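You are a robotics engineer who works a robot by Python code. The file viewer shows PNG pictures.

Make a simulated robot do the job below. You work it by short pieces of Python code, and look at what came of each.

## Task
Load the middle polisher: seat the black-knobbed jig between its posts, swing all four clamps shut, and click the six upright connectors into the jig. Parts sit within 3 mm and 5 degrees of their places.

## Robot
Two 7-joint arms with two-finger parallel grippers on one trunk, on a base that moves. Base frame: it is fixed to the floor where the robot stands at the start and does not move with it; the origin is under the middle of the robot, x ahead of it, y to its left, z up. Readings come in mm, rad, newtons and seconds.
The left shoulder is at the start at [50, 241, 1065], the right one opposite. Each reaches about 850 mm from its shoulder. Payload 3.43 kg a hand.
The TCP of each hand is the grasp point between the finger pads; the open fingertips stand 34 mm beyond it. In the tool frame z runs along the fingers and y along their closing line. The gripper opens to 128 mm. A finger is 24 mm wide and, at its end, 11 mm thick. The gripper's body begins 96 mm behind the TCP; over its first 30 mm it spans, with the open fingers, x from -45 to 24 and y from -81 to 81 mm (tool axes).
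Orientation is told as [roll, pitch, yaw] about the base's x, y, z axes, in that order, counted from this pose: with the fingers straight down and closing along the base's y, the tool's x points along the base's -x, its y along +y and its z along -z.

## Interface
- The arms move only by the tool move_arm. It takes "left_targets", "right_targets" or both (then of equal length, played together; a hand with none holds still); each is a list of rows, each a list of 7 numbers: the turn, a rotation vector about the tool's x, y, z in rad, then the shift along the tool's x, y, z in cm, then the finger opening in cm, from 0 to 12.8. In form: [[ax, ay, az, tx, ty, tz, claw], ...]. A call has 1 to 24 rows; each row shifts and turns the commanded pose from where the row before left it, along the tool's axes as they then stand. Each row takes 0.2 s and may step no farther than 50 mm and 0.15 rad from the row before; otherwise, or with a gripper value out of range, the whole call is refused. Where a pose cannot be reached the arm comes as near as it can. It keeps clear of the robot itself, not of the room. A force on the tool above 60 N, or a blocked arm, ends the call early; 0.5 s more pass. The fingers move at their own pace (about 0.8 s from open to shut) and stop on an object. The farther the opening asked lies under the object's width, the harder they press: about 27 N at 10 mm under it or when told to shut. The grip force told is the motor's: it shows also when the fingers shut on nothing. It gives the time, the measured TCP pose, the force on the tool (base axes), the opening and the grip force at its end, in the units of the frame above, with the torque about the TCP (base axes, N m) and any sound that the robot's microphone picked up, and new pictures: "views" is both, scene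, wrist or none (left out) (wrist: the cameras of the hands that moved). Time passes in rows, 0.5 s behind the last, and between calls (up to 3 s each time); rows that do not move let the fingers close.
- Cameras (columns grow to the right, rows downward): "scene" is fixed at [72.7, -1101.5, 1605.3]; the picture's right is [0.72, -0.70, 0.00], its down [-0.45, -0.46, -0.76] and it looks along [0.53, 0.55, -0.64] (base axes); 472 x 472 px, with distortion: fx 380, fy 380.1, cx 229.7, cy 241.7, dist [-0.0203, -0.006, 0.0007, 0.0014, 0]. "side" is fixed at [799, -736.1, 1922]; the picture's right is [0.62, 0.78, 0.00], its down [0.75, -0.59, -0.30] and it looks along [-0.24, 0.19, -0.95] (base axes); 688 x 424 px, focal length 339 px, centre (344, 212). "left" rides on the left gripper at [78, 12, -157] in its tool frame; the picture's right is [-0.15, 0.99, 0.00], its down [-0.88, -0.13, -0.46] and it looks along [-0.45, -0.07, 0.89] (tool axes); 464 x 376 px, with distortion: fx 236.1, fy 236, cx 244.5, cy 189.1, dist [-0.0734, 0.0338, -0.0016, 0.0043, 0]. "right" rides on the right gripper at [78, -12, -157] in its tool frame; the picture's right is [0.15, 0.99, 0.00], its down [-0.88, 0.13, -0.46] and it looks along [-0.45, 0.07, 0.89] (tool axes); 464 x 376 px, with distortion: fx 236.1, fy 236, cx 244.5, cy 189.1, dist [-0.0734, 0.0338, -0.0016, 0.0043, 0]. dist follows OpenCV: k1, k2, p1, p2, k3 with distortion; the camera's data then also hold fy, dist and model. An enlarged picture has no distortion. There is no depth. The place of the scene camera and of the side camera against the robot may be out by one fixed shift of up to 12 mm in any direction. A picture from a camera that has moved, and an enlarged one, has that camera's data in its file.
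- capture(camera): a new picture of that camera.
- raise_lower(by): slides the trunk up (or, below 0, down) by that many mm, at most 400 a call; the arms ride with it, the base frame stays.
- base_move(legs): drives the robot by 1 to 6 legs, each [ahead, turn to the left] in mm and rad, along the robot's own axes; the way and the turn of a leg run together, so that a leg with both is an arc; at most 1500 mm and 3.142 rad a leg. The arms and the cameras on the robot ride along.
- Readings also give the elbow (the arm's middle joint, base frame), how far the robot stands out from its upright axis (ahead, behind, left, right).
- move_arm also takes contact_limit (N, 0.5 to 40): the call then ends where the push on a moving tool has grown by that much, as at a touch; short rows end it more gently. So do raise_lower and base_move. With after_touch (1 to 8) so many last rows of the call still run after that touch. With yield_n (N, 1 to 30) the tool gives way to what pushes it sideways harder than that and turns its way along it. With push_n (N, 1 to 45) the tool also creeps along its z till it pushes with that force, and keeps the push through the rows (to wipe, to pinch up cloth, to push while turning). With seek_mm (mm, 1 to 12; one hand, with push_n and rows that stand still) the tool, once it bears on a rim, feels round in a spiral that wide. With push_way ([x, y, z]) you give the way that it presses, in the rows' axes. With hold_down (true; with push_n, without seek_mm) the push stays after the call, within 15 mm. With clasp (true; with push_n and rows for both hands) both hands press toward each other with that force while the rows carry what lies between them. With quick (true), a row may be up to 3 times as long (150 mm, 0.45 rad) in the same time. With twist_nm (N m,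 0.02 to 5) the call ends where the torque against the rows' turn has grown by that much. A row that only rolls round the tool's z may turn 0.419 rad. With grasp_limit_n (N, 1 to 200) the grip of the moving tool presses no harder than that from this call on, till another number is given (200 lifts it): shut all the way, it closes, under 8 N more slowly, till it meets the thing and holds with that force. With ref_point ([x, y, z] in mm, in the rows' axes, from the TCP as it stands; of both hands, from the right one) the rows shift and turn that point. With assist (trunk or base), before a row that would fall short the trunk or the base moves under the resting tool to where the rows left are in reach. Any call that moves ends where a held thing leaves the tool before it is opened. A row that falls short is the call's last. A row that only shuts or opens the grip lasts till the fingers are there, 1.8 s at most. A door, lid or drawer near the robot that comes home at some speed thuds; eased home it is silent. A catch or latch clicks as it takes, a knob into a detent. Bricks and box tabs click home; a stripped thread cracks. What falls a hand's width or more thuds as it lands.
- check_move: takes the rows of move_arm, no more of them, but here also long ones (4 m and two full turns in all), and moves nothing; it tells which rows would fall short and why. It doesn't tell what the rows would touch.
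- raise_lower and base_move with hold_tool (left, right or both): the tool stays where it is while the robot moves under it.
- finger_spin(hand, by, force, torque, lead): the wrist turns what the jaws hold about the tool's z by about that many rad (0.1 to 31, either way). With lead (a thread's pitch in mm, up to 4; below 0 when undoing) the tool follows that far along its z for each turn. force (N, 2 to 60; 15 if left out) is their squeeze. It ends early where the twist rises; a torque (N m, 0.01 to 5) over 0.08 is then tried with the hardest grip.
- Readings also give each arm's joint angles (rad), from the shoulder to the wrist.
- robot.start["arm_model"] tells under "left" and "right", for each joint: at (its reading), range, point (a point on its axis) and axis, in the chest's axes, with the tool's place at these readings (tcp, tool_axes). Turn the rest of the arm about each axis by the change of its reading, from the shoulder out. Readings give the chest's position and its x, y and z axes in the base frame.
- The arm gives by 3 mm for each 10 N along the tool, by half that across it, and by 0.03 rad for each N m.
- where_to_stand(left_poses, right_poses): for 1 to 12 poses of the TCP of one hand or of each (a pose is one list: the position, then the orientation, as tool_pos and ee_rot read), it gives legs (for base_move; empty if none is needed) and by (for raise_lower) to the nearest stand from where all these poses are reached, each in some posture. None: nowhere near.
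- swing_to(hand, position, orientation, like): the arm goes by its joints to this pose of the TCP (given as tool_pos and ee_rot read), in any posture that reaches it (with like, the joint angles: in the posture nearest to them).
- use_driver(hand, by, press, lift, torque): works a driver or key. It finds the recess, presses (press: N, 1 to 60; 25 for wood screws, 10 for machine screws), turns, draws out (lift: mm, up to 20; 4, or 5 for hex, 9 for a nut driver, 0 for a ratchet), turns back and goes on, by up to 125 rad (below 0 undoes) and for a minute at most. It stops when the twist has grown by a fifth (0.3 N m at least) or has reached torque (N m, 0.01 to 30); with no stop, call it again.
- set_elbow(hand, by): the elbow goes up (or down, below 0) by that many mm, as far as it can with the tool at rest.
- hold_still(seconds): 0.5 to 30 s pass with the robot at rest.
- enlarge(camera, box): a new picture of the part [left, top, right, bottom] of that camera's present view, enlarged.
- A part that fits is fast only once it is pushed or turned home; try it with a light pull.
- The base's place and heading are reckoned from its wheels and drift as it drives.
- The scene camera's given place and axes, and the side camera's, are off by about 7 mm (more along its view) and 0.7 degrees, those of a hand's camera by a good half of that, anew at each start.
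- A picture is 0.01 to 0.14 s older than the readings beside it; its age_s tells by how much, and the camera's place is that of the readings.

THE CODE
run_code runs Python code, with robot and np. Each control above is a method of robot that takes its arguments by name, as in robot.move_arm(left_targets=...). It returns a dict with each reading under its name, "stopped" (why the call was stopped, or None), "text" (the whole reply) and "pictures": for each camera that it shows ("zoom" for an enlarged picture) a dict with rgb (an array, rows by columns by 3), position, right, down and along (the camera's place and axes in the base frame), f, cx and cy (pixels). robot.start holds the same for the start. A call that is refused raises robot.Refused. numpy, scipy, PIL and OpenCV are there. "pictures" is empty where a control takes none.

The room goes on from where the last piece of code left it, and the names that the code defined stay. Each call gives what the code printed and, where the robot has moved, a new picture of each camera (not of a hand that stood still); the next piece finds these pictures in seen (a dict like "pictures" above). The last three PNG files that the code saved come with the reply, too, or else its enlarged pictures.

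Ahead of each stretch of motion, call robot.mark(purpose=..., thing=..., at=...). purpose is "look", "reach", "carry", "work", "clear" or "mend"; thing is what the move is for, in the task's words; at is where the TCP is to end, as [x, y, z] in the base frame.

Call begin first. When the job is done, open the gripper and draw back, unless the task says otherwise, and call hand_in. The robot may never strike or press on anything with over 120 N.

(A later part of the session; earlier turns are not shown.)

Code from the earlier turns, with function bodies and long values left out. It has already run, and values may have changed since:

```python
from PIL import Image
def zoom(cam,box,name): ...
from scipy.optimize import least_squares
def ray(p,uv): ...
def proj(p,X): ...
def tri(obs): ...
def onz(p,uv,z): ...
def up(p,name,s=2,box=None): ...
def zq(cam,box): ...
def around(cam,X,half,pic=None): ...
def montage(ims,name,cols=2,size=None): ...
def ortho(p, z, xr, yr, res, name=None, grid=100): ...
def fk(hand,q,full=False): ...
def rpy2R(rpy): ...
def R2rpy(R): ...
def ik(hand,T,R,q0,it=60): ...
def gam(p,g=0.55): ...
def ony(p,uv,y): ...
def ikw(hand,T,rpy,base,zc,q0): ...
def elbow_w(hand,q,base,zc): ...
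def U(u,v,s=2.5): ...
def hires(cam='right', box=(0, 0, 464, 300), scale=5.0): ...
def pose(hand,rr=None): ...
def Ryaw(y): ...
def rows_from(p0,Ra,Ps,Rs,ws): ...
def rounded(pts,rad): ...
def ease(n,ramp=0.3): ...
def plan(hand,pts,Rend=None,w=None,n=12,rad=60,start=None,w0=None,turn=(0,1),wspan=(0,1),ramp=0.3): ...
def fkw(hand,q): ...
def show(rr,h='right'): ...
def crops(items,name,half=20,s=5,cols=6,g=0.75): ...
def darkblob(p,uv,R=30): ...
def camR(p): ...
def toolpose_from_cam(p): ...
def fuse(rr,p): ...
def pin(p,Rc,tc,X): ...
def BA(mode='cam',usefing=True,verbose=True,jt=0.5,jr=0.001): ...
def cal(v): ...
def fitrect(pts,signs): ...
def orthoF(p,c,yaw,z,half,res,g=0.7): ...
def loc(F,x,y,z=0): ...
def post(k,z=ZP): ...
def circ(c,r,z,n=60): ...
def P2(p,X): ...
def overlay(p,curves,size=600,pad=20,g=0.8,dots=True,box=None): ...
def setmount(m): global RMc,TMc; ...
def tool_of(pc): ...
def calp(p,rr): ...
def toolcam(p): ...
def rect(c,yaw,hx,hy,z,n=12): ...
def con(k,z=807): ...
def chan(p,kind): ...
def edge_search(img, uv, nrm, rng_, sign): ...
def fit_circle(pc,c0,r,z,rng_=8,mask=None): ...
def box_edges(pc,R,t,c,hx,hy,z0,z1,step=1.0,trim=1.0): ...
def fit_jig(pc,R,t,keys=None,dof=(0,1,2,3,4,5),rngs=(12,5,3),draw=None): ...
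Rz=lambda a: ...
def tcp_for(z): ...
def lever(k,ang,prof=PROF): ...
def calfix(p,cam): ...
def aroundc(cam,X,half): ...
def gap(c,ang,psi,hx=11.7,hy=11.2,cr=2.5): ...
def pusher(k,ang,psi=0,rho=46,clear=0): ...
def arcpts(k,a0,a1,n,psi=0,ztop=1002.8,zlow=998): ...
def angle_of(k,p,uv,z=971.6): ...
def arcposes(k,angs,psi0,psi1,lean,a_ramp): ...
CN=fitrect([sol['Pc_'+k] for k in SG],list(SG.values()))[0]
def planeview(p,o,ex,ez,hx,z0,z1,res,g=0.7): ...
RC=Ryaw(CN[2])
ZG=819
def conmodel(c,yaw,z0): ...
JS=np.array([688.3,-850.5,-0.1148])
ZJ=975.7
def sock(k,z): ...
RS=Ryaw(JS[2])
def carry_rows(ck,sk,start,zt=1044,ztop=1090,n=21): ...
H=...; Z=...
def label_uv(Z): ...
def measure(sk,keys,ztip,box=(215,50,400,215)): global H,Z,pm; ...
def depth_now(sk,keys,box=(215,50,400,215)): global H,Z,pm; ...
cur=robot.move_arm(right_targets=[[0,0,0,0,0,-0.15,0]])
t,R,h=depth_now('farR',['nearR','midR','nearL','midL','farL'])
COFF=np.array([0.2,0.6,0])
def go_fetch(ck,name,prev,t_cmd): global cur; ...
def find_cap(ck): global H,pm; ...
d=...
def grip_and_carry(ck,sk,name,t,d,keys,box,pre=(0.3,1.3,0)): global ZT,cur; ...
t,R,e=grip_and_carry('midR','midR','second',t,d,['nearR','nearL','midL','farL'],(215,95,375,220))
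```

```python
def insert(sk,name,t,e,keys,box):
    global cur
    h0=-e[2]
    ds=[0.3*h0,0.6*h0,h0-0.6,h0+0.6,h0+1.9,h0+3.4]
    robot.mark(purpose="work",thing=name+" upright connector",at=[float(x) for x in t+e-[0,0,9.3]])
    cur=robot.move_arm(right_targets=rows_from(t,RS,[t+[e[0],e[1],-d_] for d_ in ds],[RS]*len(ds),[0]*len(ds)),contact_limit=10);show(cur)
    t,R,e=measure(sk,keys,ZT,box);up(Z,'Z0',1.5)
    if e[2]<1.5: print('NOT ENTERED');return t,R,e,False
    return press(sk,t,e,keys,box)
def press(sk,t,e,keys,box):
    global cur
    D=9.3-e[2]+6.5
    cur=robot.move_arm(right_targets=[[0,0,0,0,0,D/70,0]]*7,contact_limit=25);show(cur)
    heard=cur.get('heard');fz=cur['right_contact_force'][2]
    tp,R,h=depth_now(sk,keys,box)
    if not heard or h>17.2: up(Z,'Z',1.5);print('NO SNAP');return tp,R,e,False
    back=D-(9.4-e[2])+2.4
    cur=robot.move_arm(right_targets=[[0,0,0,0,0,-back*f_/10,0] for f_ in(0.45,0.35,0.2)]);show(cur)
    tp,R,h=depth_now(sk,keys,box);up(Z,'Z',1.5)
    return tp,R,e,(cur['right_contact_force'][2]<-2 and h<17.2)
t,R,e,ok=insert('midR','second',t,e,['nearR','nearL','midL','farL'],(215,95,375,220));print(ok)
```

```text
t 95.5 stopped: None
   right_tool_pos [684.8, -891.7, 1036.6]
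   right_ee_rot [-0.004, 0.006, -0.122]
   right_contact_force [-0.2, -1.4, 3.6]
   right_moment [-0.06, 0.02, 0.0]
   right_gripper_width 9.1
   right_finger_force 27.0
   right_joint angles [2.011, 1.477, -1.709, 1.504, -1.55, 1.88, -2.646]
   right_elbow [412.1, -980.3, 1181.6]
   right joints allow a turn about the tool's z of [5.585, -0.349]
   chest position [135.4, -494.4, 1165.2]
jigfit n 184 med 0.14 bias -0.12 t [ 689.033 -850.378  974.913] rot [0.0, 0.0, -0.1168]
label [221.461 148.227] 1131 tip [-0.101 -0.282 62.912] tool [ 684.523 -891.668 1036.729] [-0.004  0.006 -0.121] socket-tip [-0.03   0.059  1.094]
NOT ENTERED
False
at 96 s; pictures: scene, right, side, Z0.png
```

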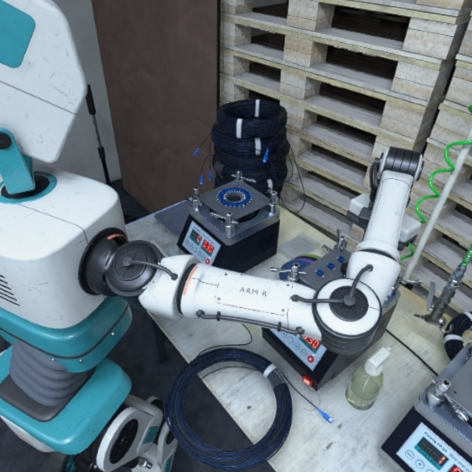

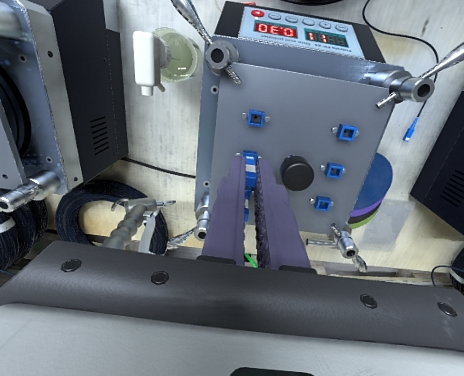

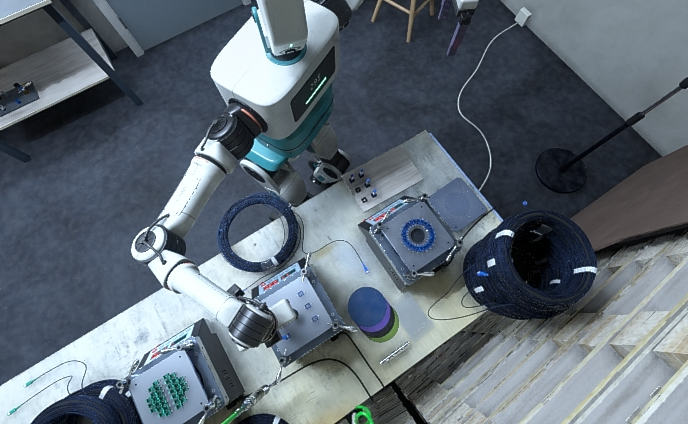

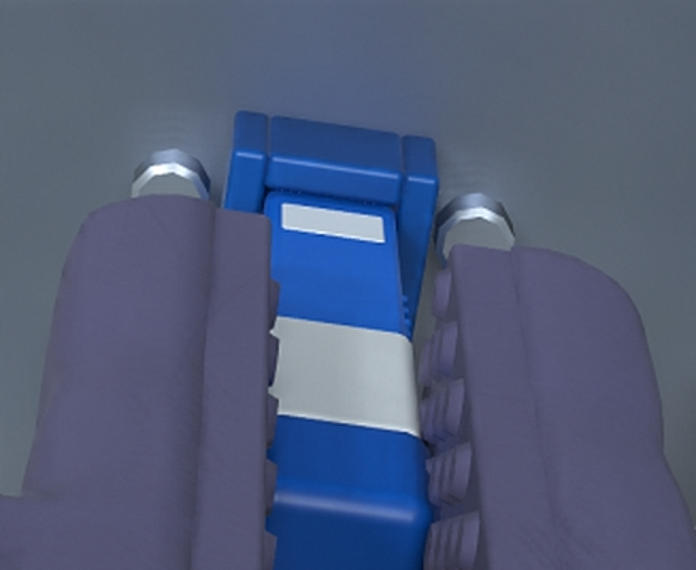

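```python
keys=['nearR','nearL','midL','farL'];box=(215,95,375,220)
cur=robot.move_arm(right_targets=[[0,0,0,0,-0.01,0.12,0]]*3,contact_limit=10);show(cur)
t,R,h=depth_now('midR',keys,box);up(Z,'Z',2)
```

```text
t 96.6 stopped: None
   right_tool_pos [683.5, -892.5, 1035.1]
   right_ee_rot [-0.006, 0.004, -0.122]
   right_contact_force [-0.6, -2.3, 9.8]
   right_moment [-0.14, 0.0, 0.0]
   right_gripper_width 9.1
   right_finger_force 26.8
   right_joint angles [2.005, 1.478, -1.709, 1.508, -1.552, 1.873, -2.646]
   right_elbow [411.2, -975.8, 1185.4]
   right joints allow a turn about the tool's z of [5.585, -0.349]
   chest position [136.3, -493.5, 1164.2]
jigfit n 183 med 0.14 bias -0.12 t [ 688.326 -850.717  975.009] rot [0.0, 0.0, -0.1165]
tool [ 683.699 -891.9   1035.015] [-0.006  0.004 -0.121] socket in tool [-0.055 -0.226 60.008] sleeve over rim 21.95
at 97 s; pictures: scene, side, Z.png
```

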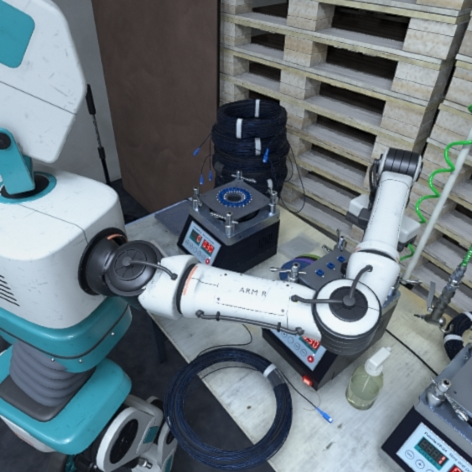

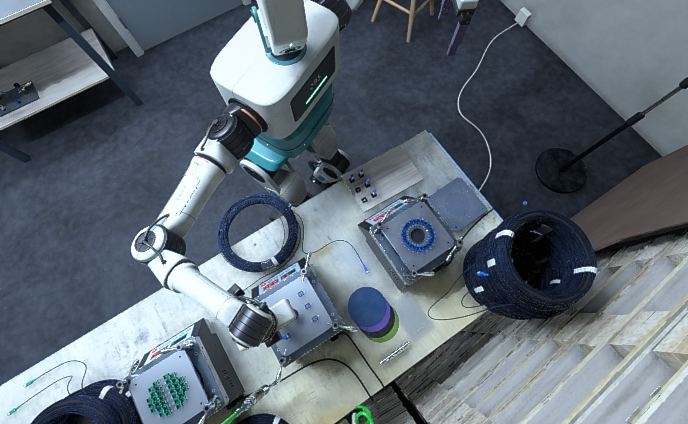

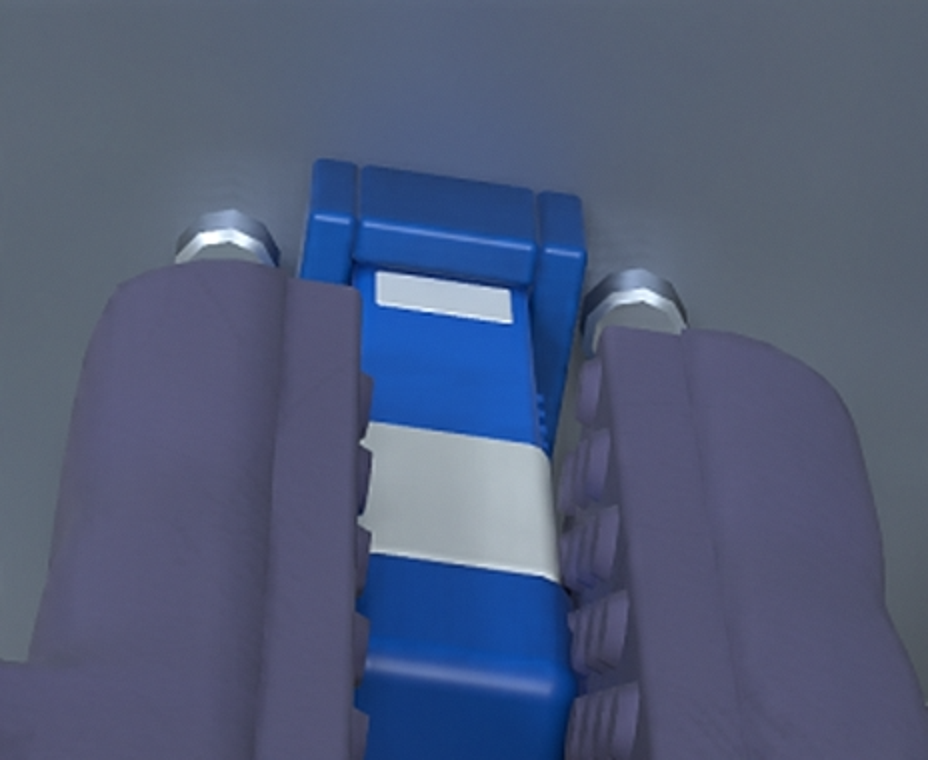

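```python
def press(sk,cmd_depth,keys,box):
    global cur
    D=16.0-cmd_depth;n=int(np.ceil(D/2))
    cur=robot.move_arm(right_targets=[[0,0,0,0,0,D/n/10,0]]*n);show(cur)
    heard=cur.get('heard')
    tp,R,h=depth_now(sk,keys,box)
    if not heard or h>17.2: up(Z,'Z',1.5);print('NO SNAP');return tp,R,False
    back=6.7+2.8
    cur=robot.move_arm(right_targets=[[0,0,0,0,0,-back*f_/10,0] for f_ in(0.45,0.35,0.2)]);show(cur)
    tp,R,h=depth_now(sk,keys,box);up(Z,'Z',1.5)
    return tp,R,(cur['right_contact_force'][2]<-2 and h<17.2)
t,R,ok=press('midR',7.0,keys,box);print(ok)
if ok:
    go_fetch('nearR','third','second',t)
    t,R,d=find_cap('nearR')
```

```text
t 98.0 stopped: None
   right_tool_pos [684.0, -891.8, 1030.3]
   right_ee_rot [-0.008, 0.002, -0.121]
   right_contact_force [-0.1, -3.6, 14.0]
   right_moment [-0.16, 0.04, 0.01]
   right_gripper_width 9.1
   right_finger_force 27.6
   right_joint angles [1.991, 1.484, -1.712, 1.517, -1.553, 1.857, -2.642]
   right_elbow [410.1, -979.7, 1179.2]
   right joints allow a turn about the tool's z of [5.585, -0.349]
   chest position [135.9, -493.4, 1164.1]
   heard snap
jigfit n 184 med 0.16 bias -0.14 t [ 687.98  -850.067  975.999] rot [0.0, 0.0, -0.1153]
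tool [ 683.314 -891.107 1030.021] [-0.007  0.002 -0.121] socket in tool [-0.036 -0.3   54.026] sleeve over rim 15.9
t 98.7 stopped: None
   right_tool_pos [684.5, -892.1, 1030.2]
   right_ee_rot [-0.002, 0.008, -0.121]
   right_contact_force [-0.2, -0.1, -5.2]
   right_moment [-0.02, 0.06, 0.0]
   right_gripper_width 9.1
   right_finger_force 27.1
   right_joint angles [1.991, 1.482, -1.707, 1.511, -1.548, 1.864, -2.646]
   right_elbow [411.0, -978.2, 1181.1]
   right joints allow a turn about the tool's z of [5.585, -0.349]
   chest position [136.7, -495.6, 1164.6]
jigfit n 184 med 0.14 bias -0.15 t [ 688.963 -850.804  976.3  ] rot [0.0, 0.0, -0.1161]
tool [ 684.659 -892.189 1030.226] [-0.003  0.009 -0.121] socket in tool [ 0.016 -0.259 53.93 ] sleeve over rim 16.25
True
max step 4.723485987465865
every row is in reach
t 104.3 stopped: None
   right_tool_pos [417.0, -426.3, 822.5]
   right_ee_rot [-0.001, 0.007, -0.158]
   right_contact_force [0.7, -0.2, 0.5]
   right_moment [0.01, -0.04, 0.0]
   right_gripper_width 22.2
   right_finger_force 0.0
   right_joint angles [1.616, 0.255, -1.993, 2.11, -1.747, 1.194, -0.763]
   right_elbow [570.7, -656.2, 1170.9]
   right joints allow a turn about the tool's z of [3.84, -2.269]
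   chest position [136.4, -495.4, 1164.5]
cap n 48 med 1.19 bias 0.34 cap-model [-0.293  0.396  0.   ] to go [-0.092 -0.448 -2.532] rpy [-0.001  0.008 -0.158]
at 104 s; pictures: scene, right, side, Z.png, cap.png
```

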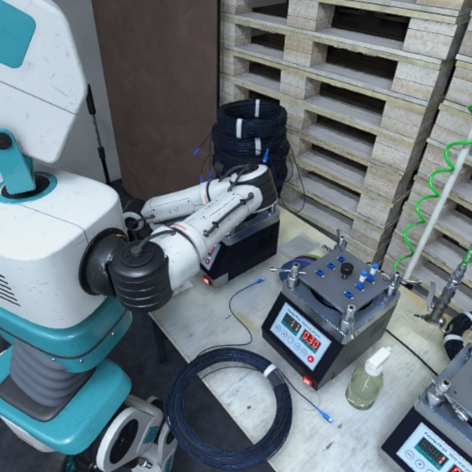

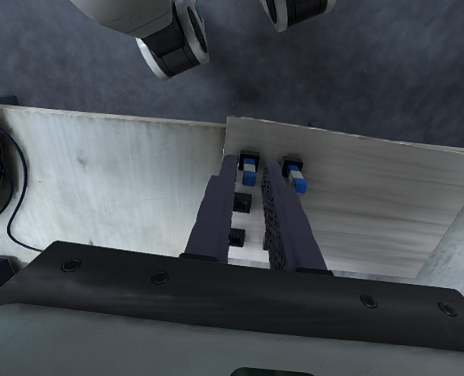

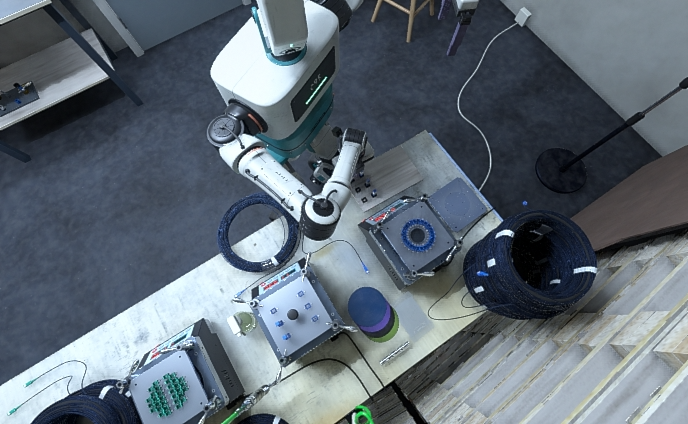

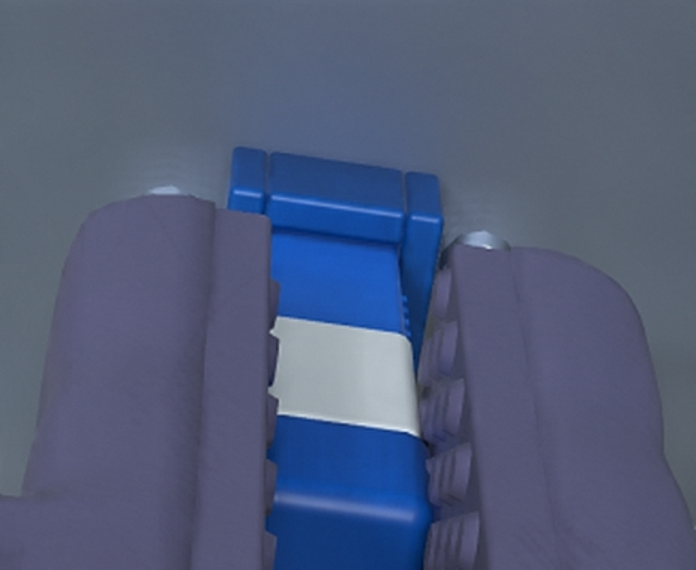

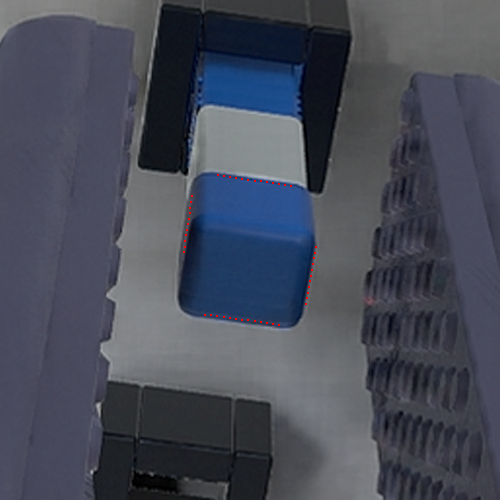

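```python
def grip_and_carry(ck,sk,name,t,R,d,keys,box,pre=(0.5,1.8,0.5)):
    global cur,ZT
    rows=(rows_from(t,R,[t+d],[RC],[19]) if np.abs(d*[1,1,0.4]).max()>0.6 else [])+[[0,0,0,0,0,0,0]]
    cur=robot.move_arm(right_targets=rows);show(cur)
    Zg=zq('right',[231,142,271,182]);t2,R2=tool_of(calp(Zg,cur));ZT=t2[2]-757;print('tip z',ZT)
    assert 8<cur['right_gripper_width']<11
    T=sock(sk,ZJ+ZT+5.5)+pre
    rows=plan('right',[[t2[0],t2[1],950],[545,-620,1092],[T[0],T[1],1092],T],RS,w=0,w0=0,n=20,rad=[60,110,28],start=(t2,RC),turn=(0.2,0.8),ramp=0.2)
    print('max step',np.linalg.norm(np.array(rows)[:,3:6],axis=1).max())
    ckt=robot.check_move(right_targets=rows)['text'];print(ckt);assert ckt.startswith('every')
    robot.mark(purpose="carry",thing=name+" upright connector",at=[float(x) for x in T])
    cur=robot.move_arm(right_targets=rows);show(cur)
    out=measure(sk,keys,ZT,box);up(Z,'Z',2);Image.fromarray(H['rgb']).save('H.png')
    return out
def roundtrip(ck,sk,nk):
    a=con(ck,950);b=sock(sk,1092)
    Ps=[a,[545,-620,1070],b,sock(sk,1025),b,[545,-600,1070],con(nk,945),con(nk,819)]
    return robot.check_move(right_targets=rows_from(pose('right')[0],RC,Ps,[RC,RC,RS,RS,RS,RC,RC,RC],[22]*8))['text']
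rt=roundtrip('nearR','nearR','farL');print(rt)
keys=['nearL','midL','farL'];box=(215,135,365,240)
if rt.startswith('every'):
    t,R,e=grip_and_carry('nearR','nearR','third',t,R,d,keys,box,pre=(0,0.5,0.5))
```

```text
every row is in reach
t 105.0 stopped: None
   right_tool_pos [417.3, -425.7, 819.9]
   right_ee_rot [-0.005, -0.004, -0.148]
   right_contact_force [-0.6, -1.0, 3.6]
   right_moment [0.01, -0.02, 0.0]
   right_gripper_width 9.2
   right_finger_force 26.9
   right_joint angles [1.614, 0.246, -1.997, 2.105, -1.751, 1.199, -0.764]
   right_elbow [572.4, -654.4, 1168.0]
   right joints allow a turn about the tool's z of [3.84, -2.269]
   chest position [136.3, -495.5, 1164.6]
tip z 62.80632114093146
max step 4.432756882061761
every row is in reach
t 109.4 stopped: None
   right_tool_pos [647.6, -885.6, 1044.4]
   right_ee_rot [-0.001, -0.003, -0.114]
   right_contact_force [-0.1, 0.5, 0.2]
   right_moment [0.02, -0.01, -0.01]
   right_gripper_width 9.2
   right_finger_force 27.5
   right_joint angles [2.52, 1.571, -2.15, 1.667, -1.532, 1.937, -2.58]
   right_elbow [388.5, -987.7, 1170.7]
   right joints allow a turn about the tool's z of [5.585, -0.349]
   chest position [136.4, -495.4, 1164.5]
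jigfit n 137 med 0.08 bias -0.15 t [ 688.174 -849.881  976.263] rot [0.0, 0.0, -0.1167]
label [220.833 150.925] 1168 tip [-0.346 -0.306 62.806] tool [ 648.205 -885.424 1045.004] [ 0.    -0.001 -0.113] socket-tip [-3.064 -1.412 -5.935]
at 109 s; pictures: scene, right, side, Z.png, H.png
```

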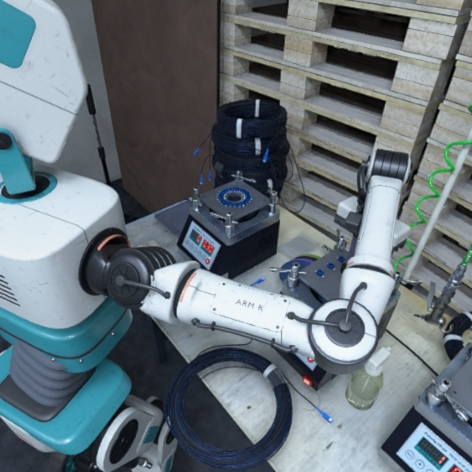

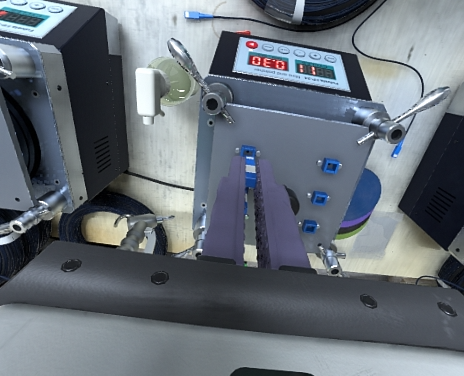

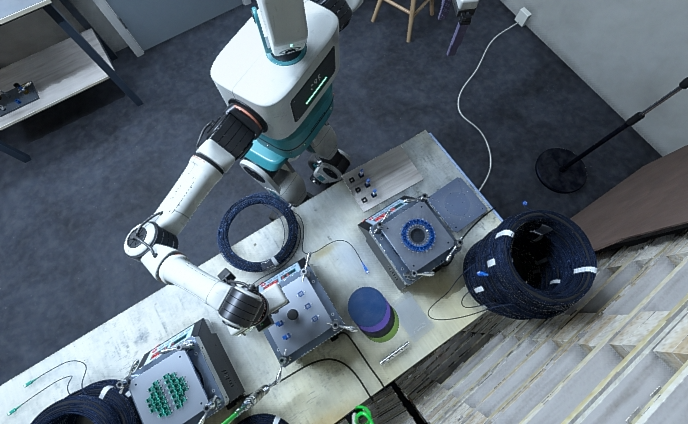

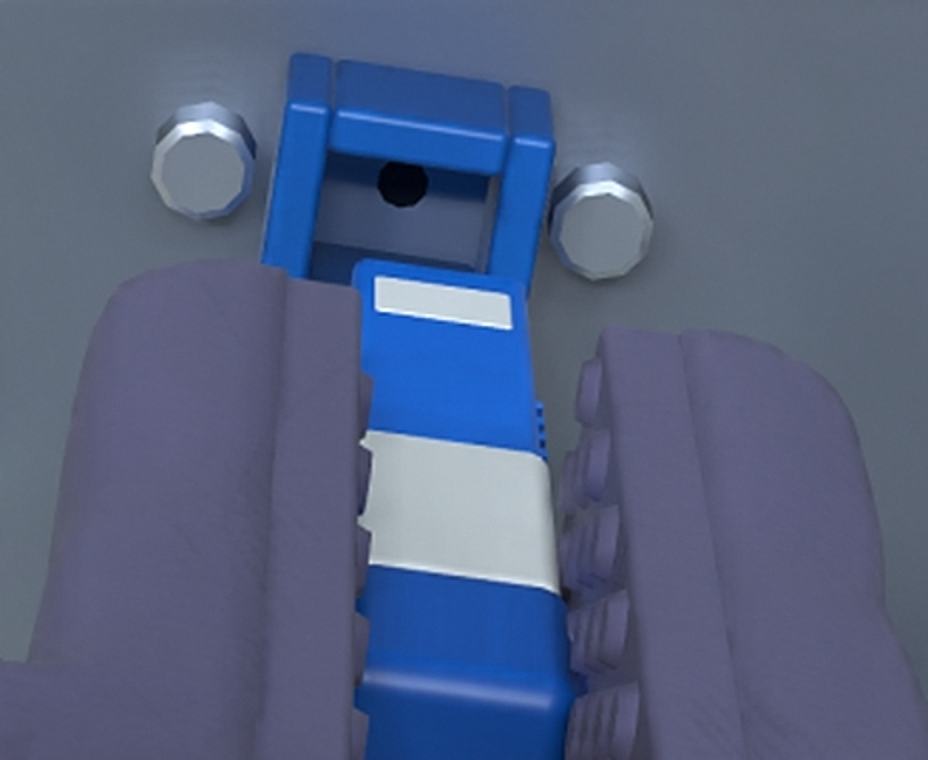

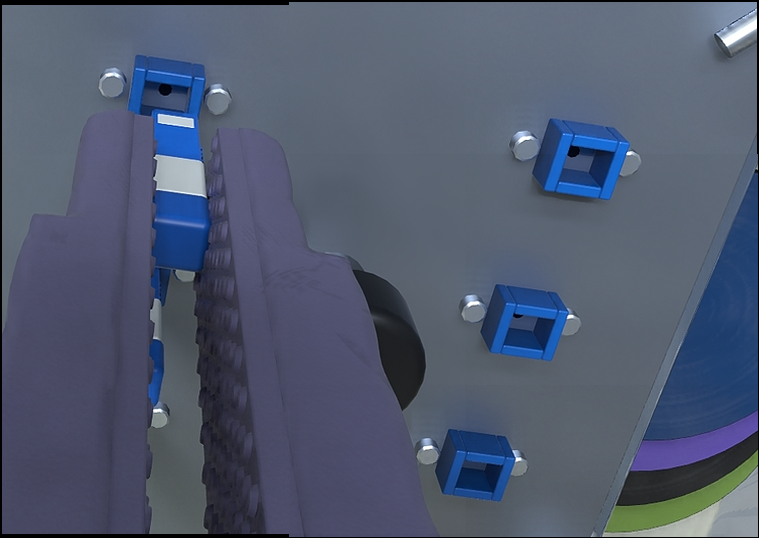

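```python
def insert(sk,name,t,R,e,keys,box):
    global cur
    if np.hypot(e[0],e[1])>1.2 and e[2]<-2.5:
        cur=robot.move_arm(right_targets=rows_from(t,R,[t+[0.8*e[0],0.8*e[1],(e[2]+1.8)/2],t+[e[0],e[1],e[2]+1.8]],[R]*2,[0,0]))
        t,R,e=measure(sk,keys,ZT,box)
    h0=-e[2]
    ds=([0.3*h0,0.6*h0] if h0>2.5 else [0.25*h0])+[h0-0.5,h0+0.7,h0+2.2,h0+4,h0+6]
    robot.mark(purpose="work",thing=name+" upright connector",at=[float(x) for x in t+e-[0,0,9.3]])
    cur=robot.move_arm(right_targets=rows_from(t,R,[t+[e[0],e[1],-d_] for d_ in ds],[R]*len(ds),[0]*len(ds)));show(cur)
    t,R,h=depth_now(sk,keys,box);up(Z,'Z0',1.5)
    if h>23.3: print('NOT ENTERED');return t,R,False
    return press(sk,6.0,keys,box)
t,R,ok=insert('nearR','third',t,R,e,keys,box);print(ok)
```

```text
jigfit n 137 med 0.09 bias -0.19 t [ 688.365 -850.256  976.348] rot [0.0, 0.0, -0.1151]
label [220.976 150.968] 1176 tip [-0.348 -0.291 62.806] tool [ 645.628 -886.401 1041.088] [-0.001 -0.003 -0.111] socket-tip [-0.309 -0.825 -1.935]
t 111.6 stopped: None
   right_tool_pos [644.8, -886.9, 1035.6]
   right_ee_rot [0.004, -0.006, -0.112]
   right_contact_force [1.2, 0.9, 7.0]
   right_moment [0.04, -0.13, 0.0]
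   right_gripper_width 9.2
   right_finger_force 27.1
   right_joint angles [2.51, 1.6, -2.145, 1.691, -1.552, 1.929, -2.583]
   right_elbow [382.5, -993.0, 1162.7]
   right joints allow a turn about the tool's z of [5.585, -0.349]
   chest position [135.8, -493.4, 1165.0]
jigfit n 123 med 0.06 bias -0.14 t [ 687.571 -849.733  975.746] rot [0.0, 0.0, -0.1165]
tool [ 644.459 -887.098 1035.959] [ 0.003 -0.006 -0.112] socket in tool [-0.108 -0.075 60.215] sleeve over rim 22.5
t 112.9 stopped: None
   right_tool_pos [644.5, -888.0, 1029.0]
   right_ee_rot [-0.002, -0.009, -0.113]
   right_contact_force [-0.3, -1.8, 13.9]
   right_moment [-0.05, -0.07, -0.01]
   right_gripper_width 9.2
   right_finger_force 26.8
   right_joint angles [2.494, 1.607, -2.147, 1.7, -1.56, 1.913, -2.581]
   right_elbow [379.5, -992.4, 1162.8]
   right joints allow a turn about the tool's z of [5.585, -0.349]
   chest position [136.4, -493.7, 1165.3]
   heard snap
jigfit n 118 med 0.06 bias -0.15 t [ 687.676 -850.494  974.338] rot [0.0, 0.0, -0.1175]
tool [ 644.435 -887.557 1028.542] [-0.001 -0.008 -0.113] socket in tool [-0.149 -0.051 54.207] sleeve over rim 16.4
t 113.7 stopped: None
   right_tool_pos [644.8, -888.3, 1029.0]
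   right_ee_rot [0.005, -0.002, -0.113]
   right_contact_force [1.9, 2.0, -4.8]
   right_moment [0.14, -0.14, -0.01]
   right_gripper_width 9.2
   right_finger_force 26.8
   right_joint angles [2.492, 1.607, -2.14, 1.696, -1.553, 1.918, -2.583]
   right_elbow [379.5, -992.4, 1162.8]
   right joints allow a turn about the tool's z of [5.585, -0.349]
   chest position [136.9, -494.3, 1164.0]
jigfit n 117 med 0.07 bias -0.14 t [ 688.291 -850.268  975.392] rot [0.0, 0.0, -0.1168]
tool [ 645.409 -887.842 1029.512] [ 0.005 -0.001 -0.112] socket in tool [-0.134  0.046 54.121] sleeve over rim 16.65
True
at 114 s; pictures: scene, right, side, Z0.png, Z.png
```

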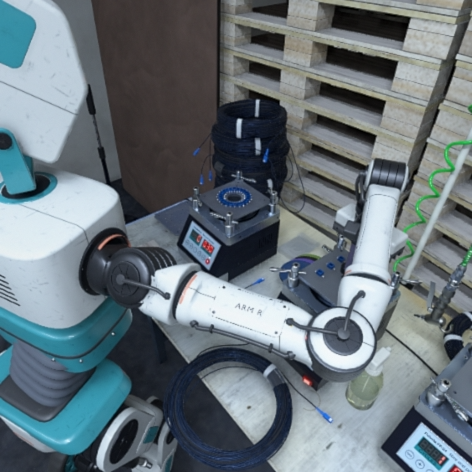

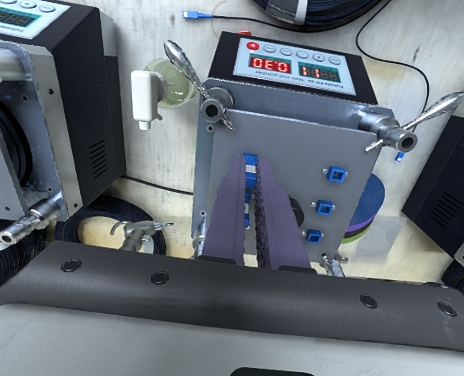

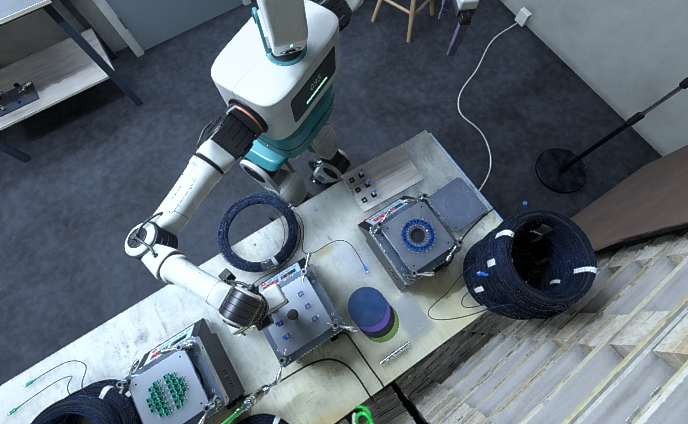

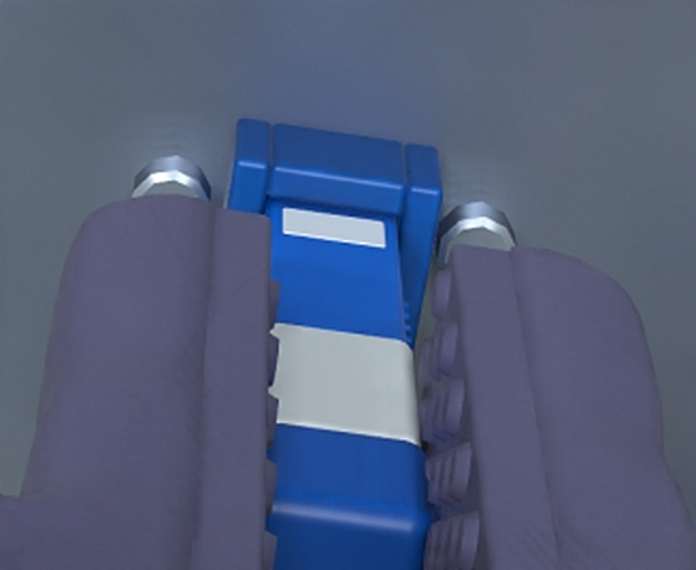

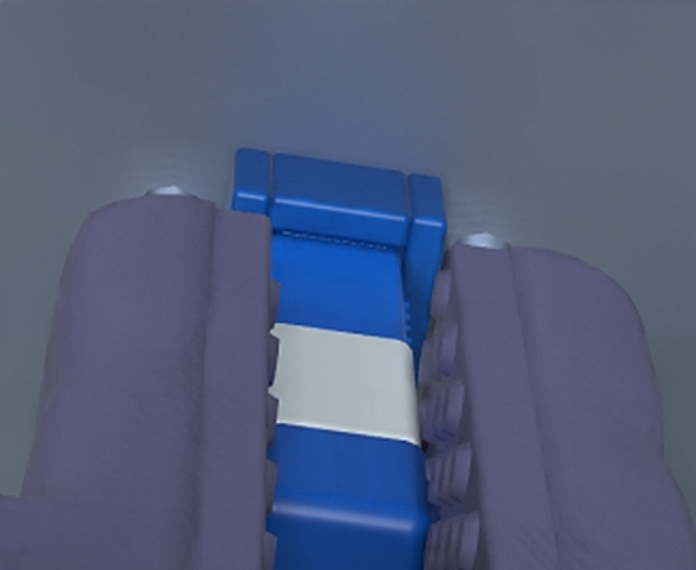

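```python
def go_fetch(ck,name,prev,t_cmd,pre=(0.2,-1.0,-2.5)):
    global cur
    robot.mark(purpose="clear",thing=prev+" upright connector",at=[float(t_cmd[0]),float(t_cmd[1]),1075.])
    cur=robot.move_arm(right_targets=[[0,0,0,0,0,0,2.2]])
    t0,R0_=tool_of(calp(zq('right',[231,142,271,182]),cur));T=con(ck,ZG)+COFF+pre;print('released at',t0,R2rpy(R0_))
    rows=plan('right',[[t0[0],t0[1],1085],[545,-600,1085],T+[0,0,125],T],RC,w=22,w0=22,n=20,rad=[25,110,50],start=(t0,RS),turn=(0.2,0.7),ramp=0.22)
    print('max step',np.linalg.norm(np.array(rows)[:,3:6],axis=1).max())
    ckt=robot.check_move(right_targets=rows)['text'];print(ckt)
    assert ckt.startswith('every')
    robot.mark(purpose="reach",thing=name+" upright connector",at=[float(x) for x in con(ck,ZG)])
    cur=robot.move_arm(right_targets=rows);show(cur)
go_fetch('farL','fourth','third',t,pre=(0,0,-0.5))
t,R,d=find_cap('farL')
print(roundtrip('farL','farL','midL'))
```

```text
released at [ 644.306 -888.665 1030.088] [ 0.007 -0.003 -0.113]
max step 4.5417065067496045
every row is in reach
t 119.4 stopped: None
   right_tool_pos [512.5, -400.0, 820.0]
   right_ee_rot [0.001, -0.003, -0.151]
   right_contact_force [0.4, 0.0, -1.0]
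   right_moment [0.02, 0.0, -0.01]
   right_gripper_width 22.1
   right_finger_force 0.0
   right_joint angles [1.845, 0.166, -2.238, 1.822, -1.424, 0.916, -1.133]
   right_elbow [560.7, -636.8, 1233.3]
   right joints allow a turn about the tool's z of [4.363, -1.745]
   chest position [136.4, -494.4, 1163.6]
cap n 48 med 1.35 bias 0.62 cap-model [1.012 0.265 0.   ] to go [ 1.438  0.25  -0.87 ] rpy [ 0.002 -0.002 -0.151]
every row is in reach
at 119 s; pictures: scene, right, side, cap.png
```

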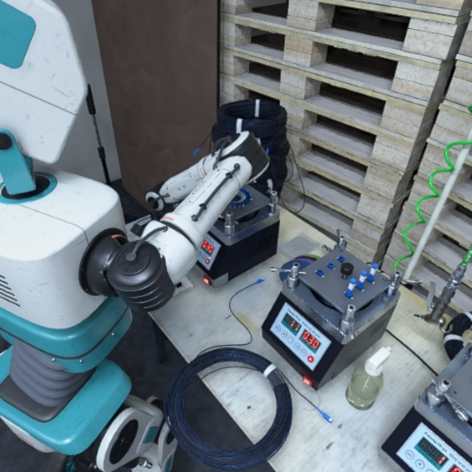

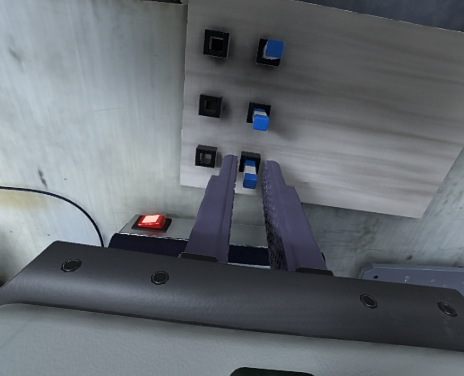

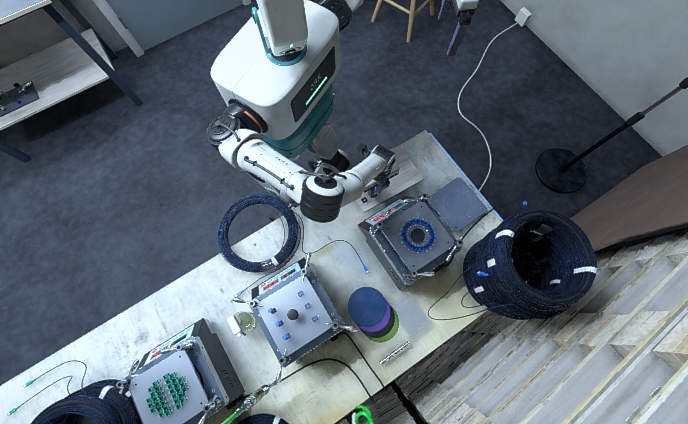

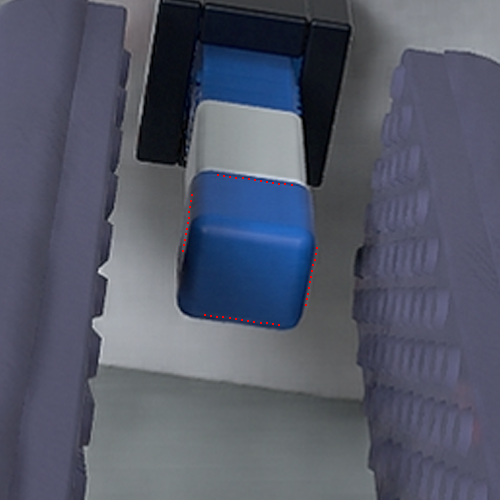

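```python
keys=['nearL','midL','nearR','midR','farR'];box=(125,35,300,185)
t,R,e=grip_and_carry('farL','farL','fourth',t,RC,d,keys,box,pre=(0,0.5,-0.5))
RJ,tJ=fit_jig(pm,Rz(JS[2]),np.array([JS[0],JS[1],ZJ]),keys=keys,dof=(0,1,2,5),draw='m1')
```

```text
t 120.0 stopped: None
   right_tool_pos [513.4, -400.0, 819.1]
   right_ee_rot [0.002, -0.003, -0.149]
   right_contact_force [0.6, 1.2, -0.2]
   right_moment [-0.02, -0.03, -0.02]
   right_gripper_width 9.0
   right_finger_force 27.1
   right_joint angles [1.843, 0.166, -2.238, 1.817, -1.422, 0.918, -1.138]
   right_elbow [560.7, -636.8, 1233.3]
   right joints allow a turn about the tool's z of [4.363, -1.745]
   chest position [136.4, -494.4, 1163.6]
tip z 61.561004462605865
max step 4.253456736486444
every row is in reach
t 124.5 stopped: None
   right_tool_pos [732.5, -811.4, 1043.3]
   right_ee_rot [0.004, -0.001, -0.107]
   right_contact_force [-0.7, 0.9, 0.7]
   right_moment [0.03, -0.03, 0.0]
   right_gripper_width 9.0
   right_finger_force 27.3
   right_joint angles [2.307, 1.187, -2.204, 1.398, -1.328, 1.674, -2.548]
   right_elbow [460.6, -934.9, 1243.1]
   right joints allow a turn about the tool's z of [5.585, -0.349]
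   chest position [136.4, -494.4, 1163.9]
jigfit n 170 med 0.22 bias -0.18 t [ 687.979 -850.261  976.655] rot [0.0, 0.0, -0.1163]
label [223.093 144.536] 1187 tip [ 0.762 -0.273 61.561] tool [ 732.169 -811.25  1043.863] [ 0.003 -0.    -0.109] socket-tip [-0.836 -1.715 -5.646]
jigfit n 170 med 0.22 bias -0.18 t [ 687.979 -850.261  976.655] rot [0.0, 0.0, -0.1163]
at 124 s; pictures: scene, right, side, Z.png, H.png, m1.png
```

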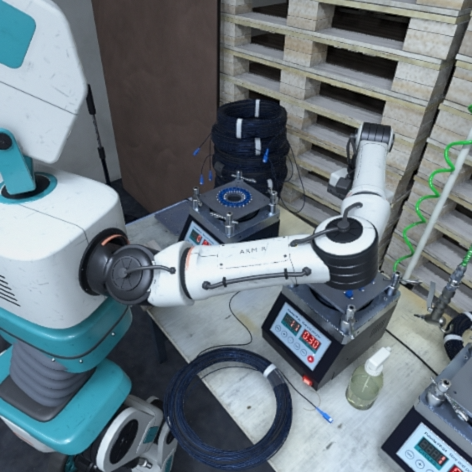

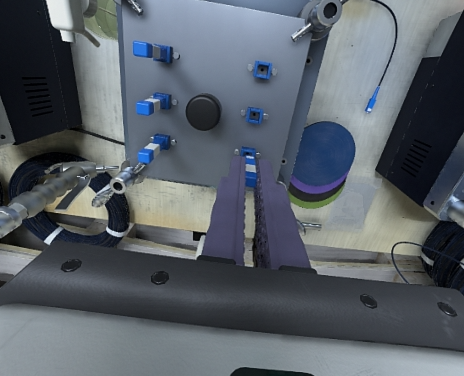

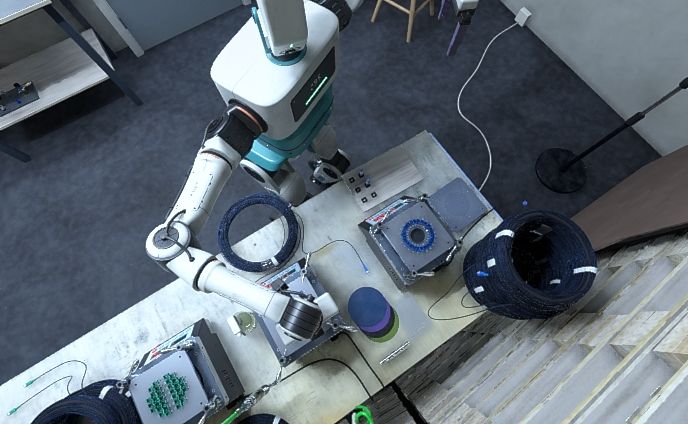

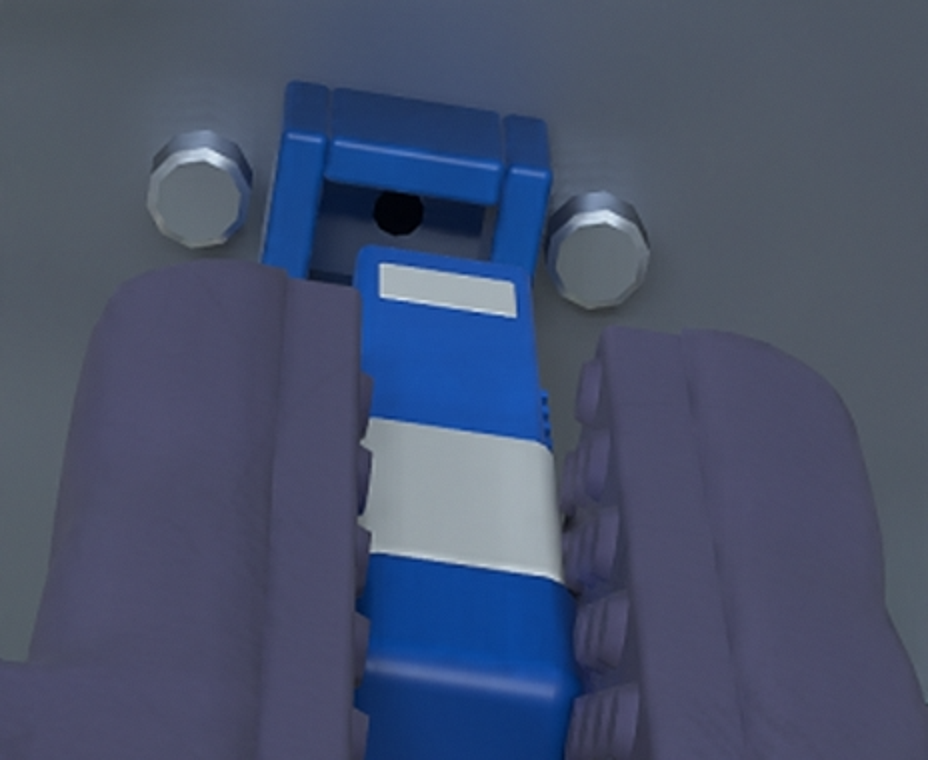

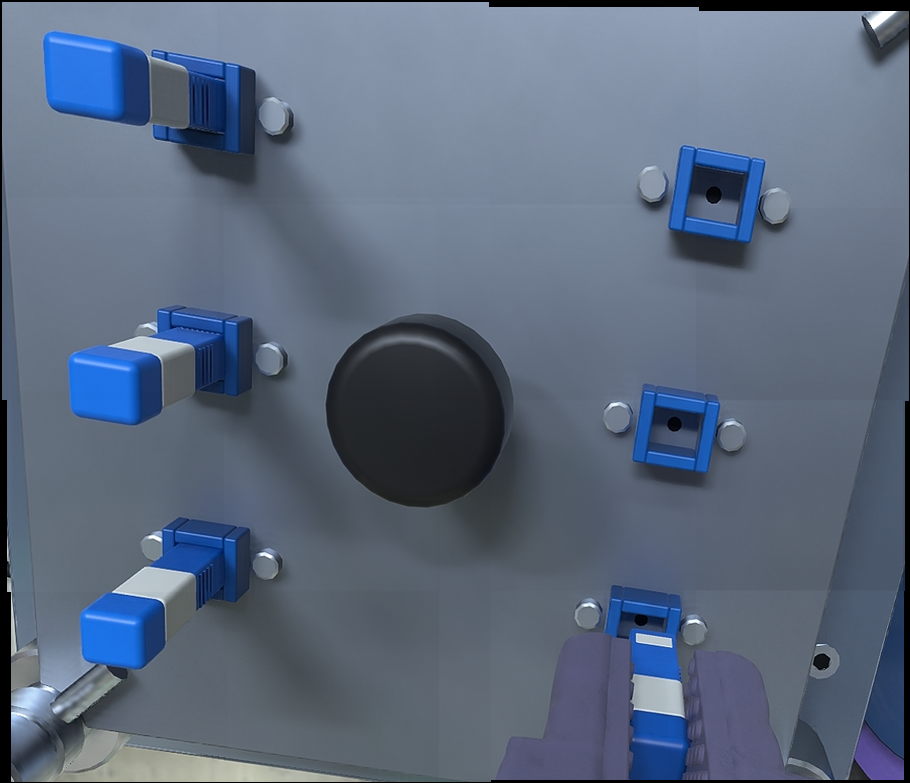

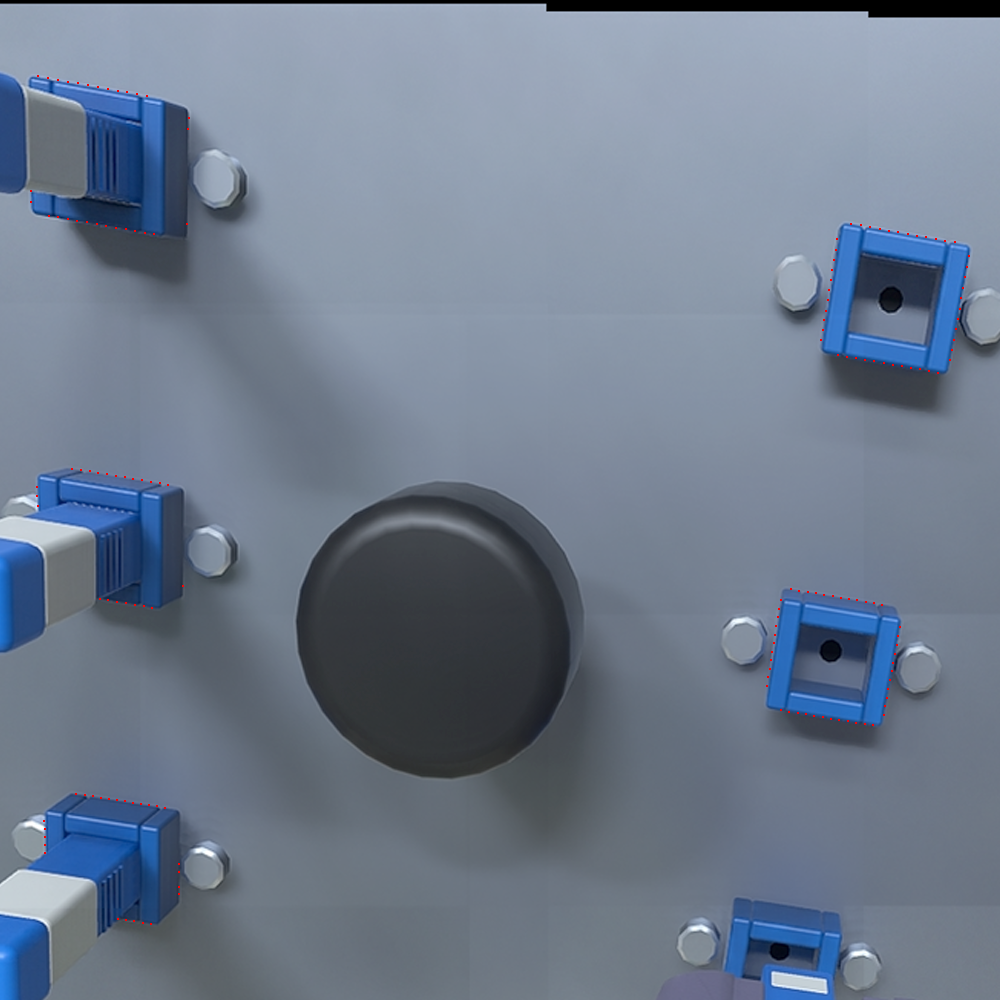

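```python
ZT=61.9
t,R,ok=insert('farL','fourth',t,R,e,keys,box);print(ok)
if ok:
    go_fetch('midL','fifth','fourth',t,pre=(0.3,0,-0.5))
    t,R,d=find_cap('midL')
    print(roundtrip('midL','midL','nearL'))
```

```text
jigfit n 170 med 0.31 bias -0.21 t [ 687.286 -850.961  976.472] rot [0.0, 0.0, -0.1152]
label [223.514 144.608] 1178 tip [ 0.644 -0.21  61.9  ] tool [ 730.74  -813.954 1040.323] [ 0.003 -0.001 -0.108] socket-tip [-0.277  0.329 -1.951]
t 126.6 stopped: None
   right_tool_pos [731.7, -813.0, 1034.3]
   right_ee_rot [0.0, -0.006, -0.109]
   right_contact_force [1.3, -1.7, 6.1]
   right_moment [-0.14, -0.05, -0.01]
   right_gripper_width 9.0
   right_finger_force 27.1
   right_joint angles [2.295, 1.203, -2.206, 1.419, -1.346, 1.655, -2.541]
   right_elbow [454.8, -934.3, 1239.3]
   right joints allow a turn about the tool's z of [5.585, -0.349]
   chest position [136.0, -494.2, 1164.6]
jigfit n 168 med 0.29 bias -0.22 t [ 688.338 -850.072  975.504] rot [0.0, 0.0, -0.116]
tool [ 731.426 -812.527 1034.314] [-0.    -0.007 -0.11 ] socket in tool [ 0.873 -0.249 58.806] sleeve over rim 22.1
t 127.7 stopped: None
   right_tool_pos [730.8, -812.0, 1031.6]
   right_ee_rot [0.001, -0.012, -0.108]
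   right_contact_force [0.3, -2.7, 19.2]
   right_moment [-0.16, 0.04, -0.02]
   right_gripper_width 9.0
   right_finger_force 27.3
   right_joint angles [2.286, 1.208, -2.203, 1.422, -1.351, 1.644, -2.541]
   right_elbow [455.1, -938.5, 1237.1]
   right joints allow a turn about the tool's z of [5.585, -0.349]
   chest position [134.3, -494.0, 1164.5]
jigfit n 172 med 0.29 bias -0.2 t [ 687.663 -849.832  974.937] rot [0.0, 0.0, -0.1159]
tool [ 730.524 -812.301 1031.066] [ 0.    -0.011 -0.108] socket in tool [ 0.839 -0.238 56.122] sleeve over rim 19.2
NO SNAP
False
at 128 s; pictures: scene, right, side, Z0.png, Z.png
```

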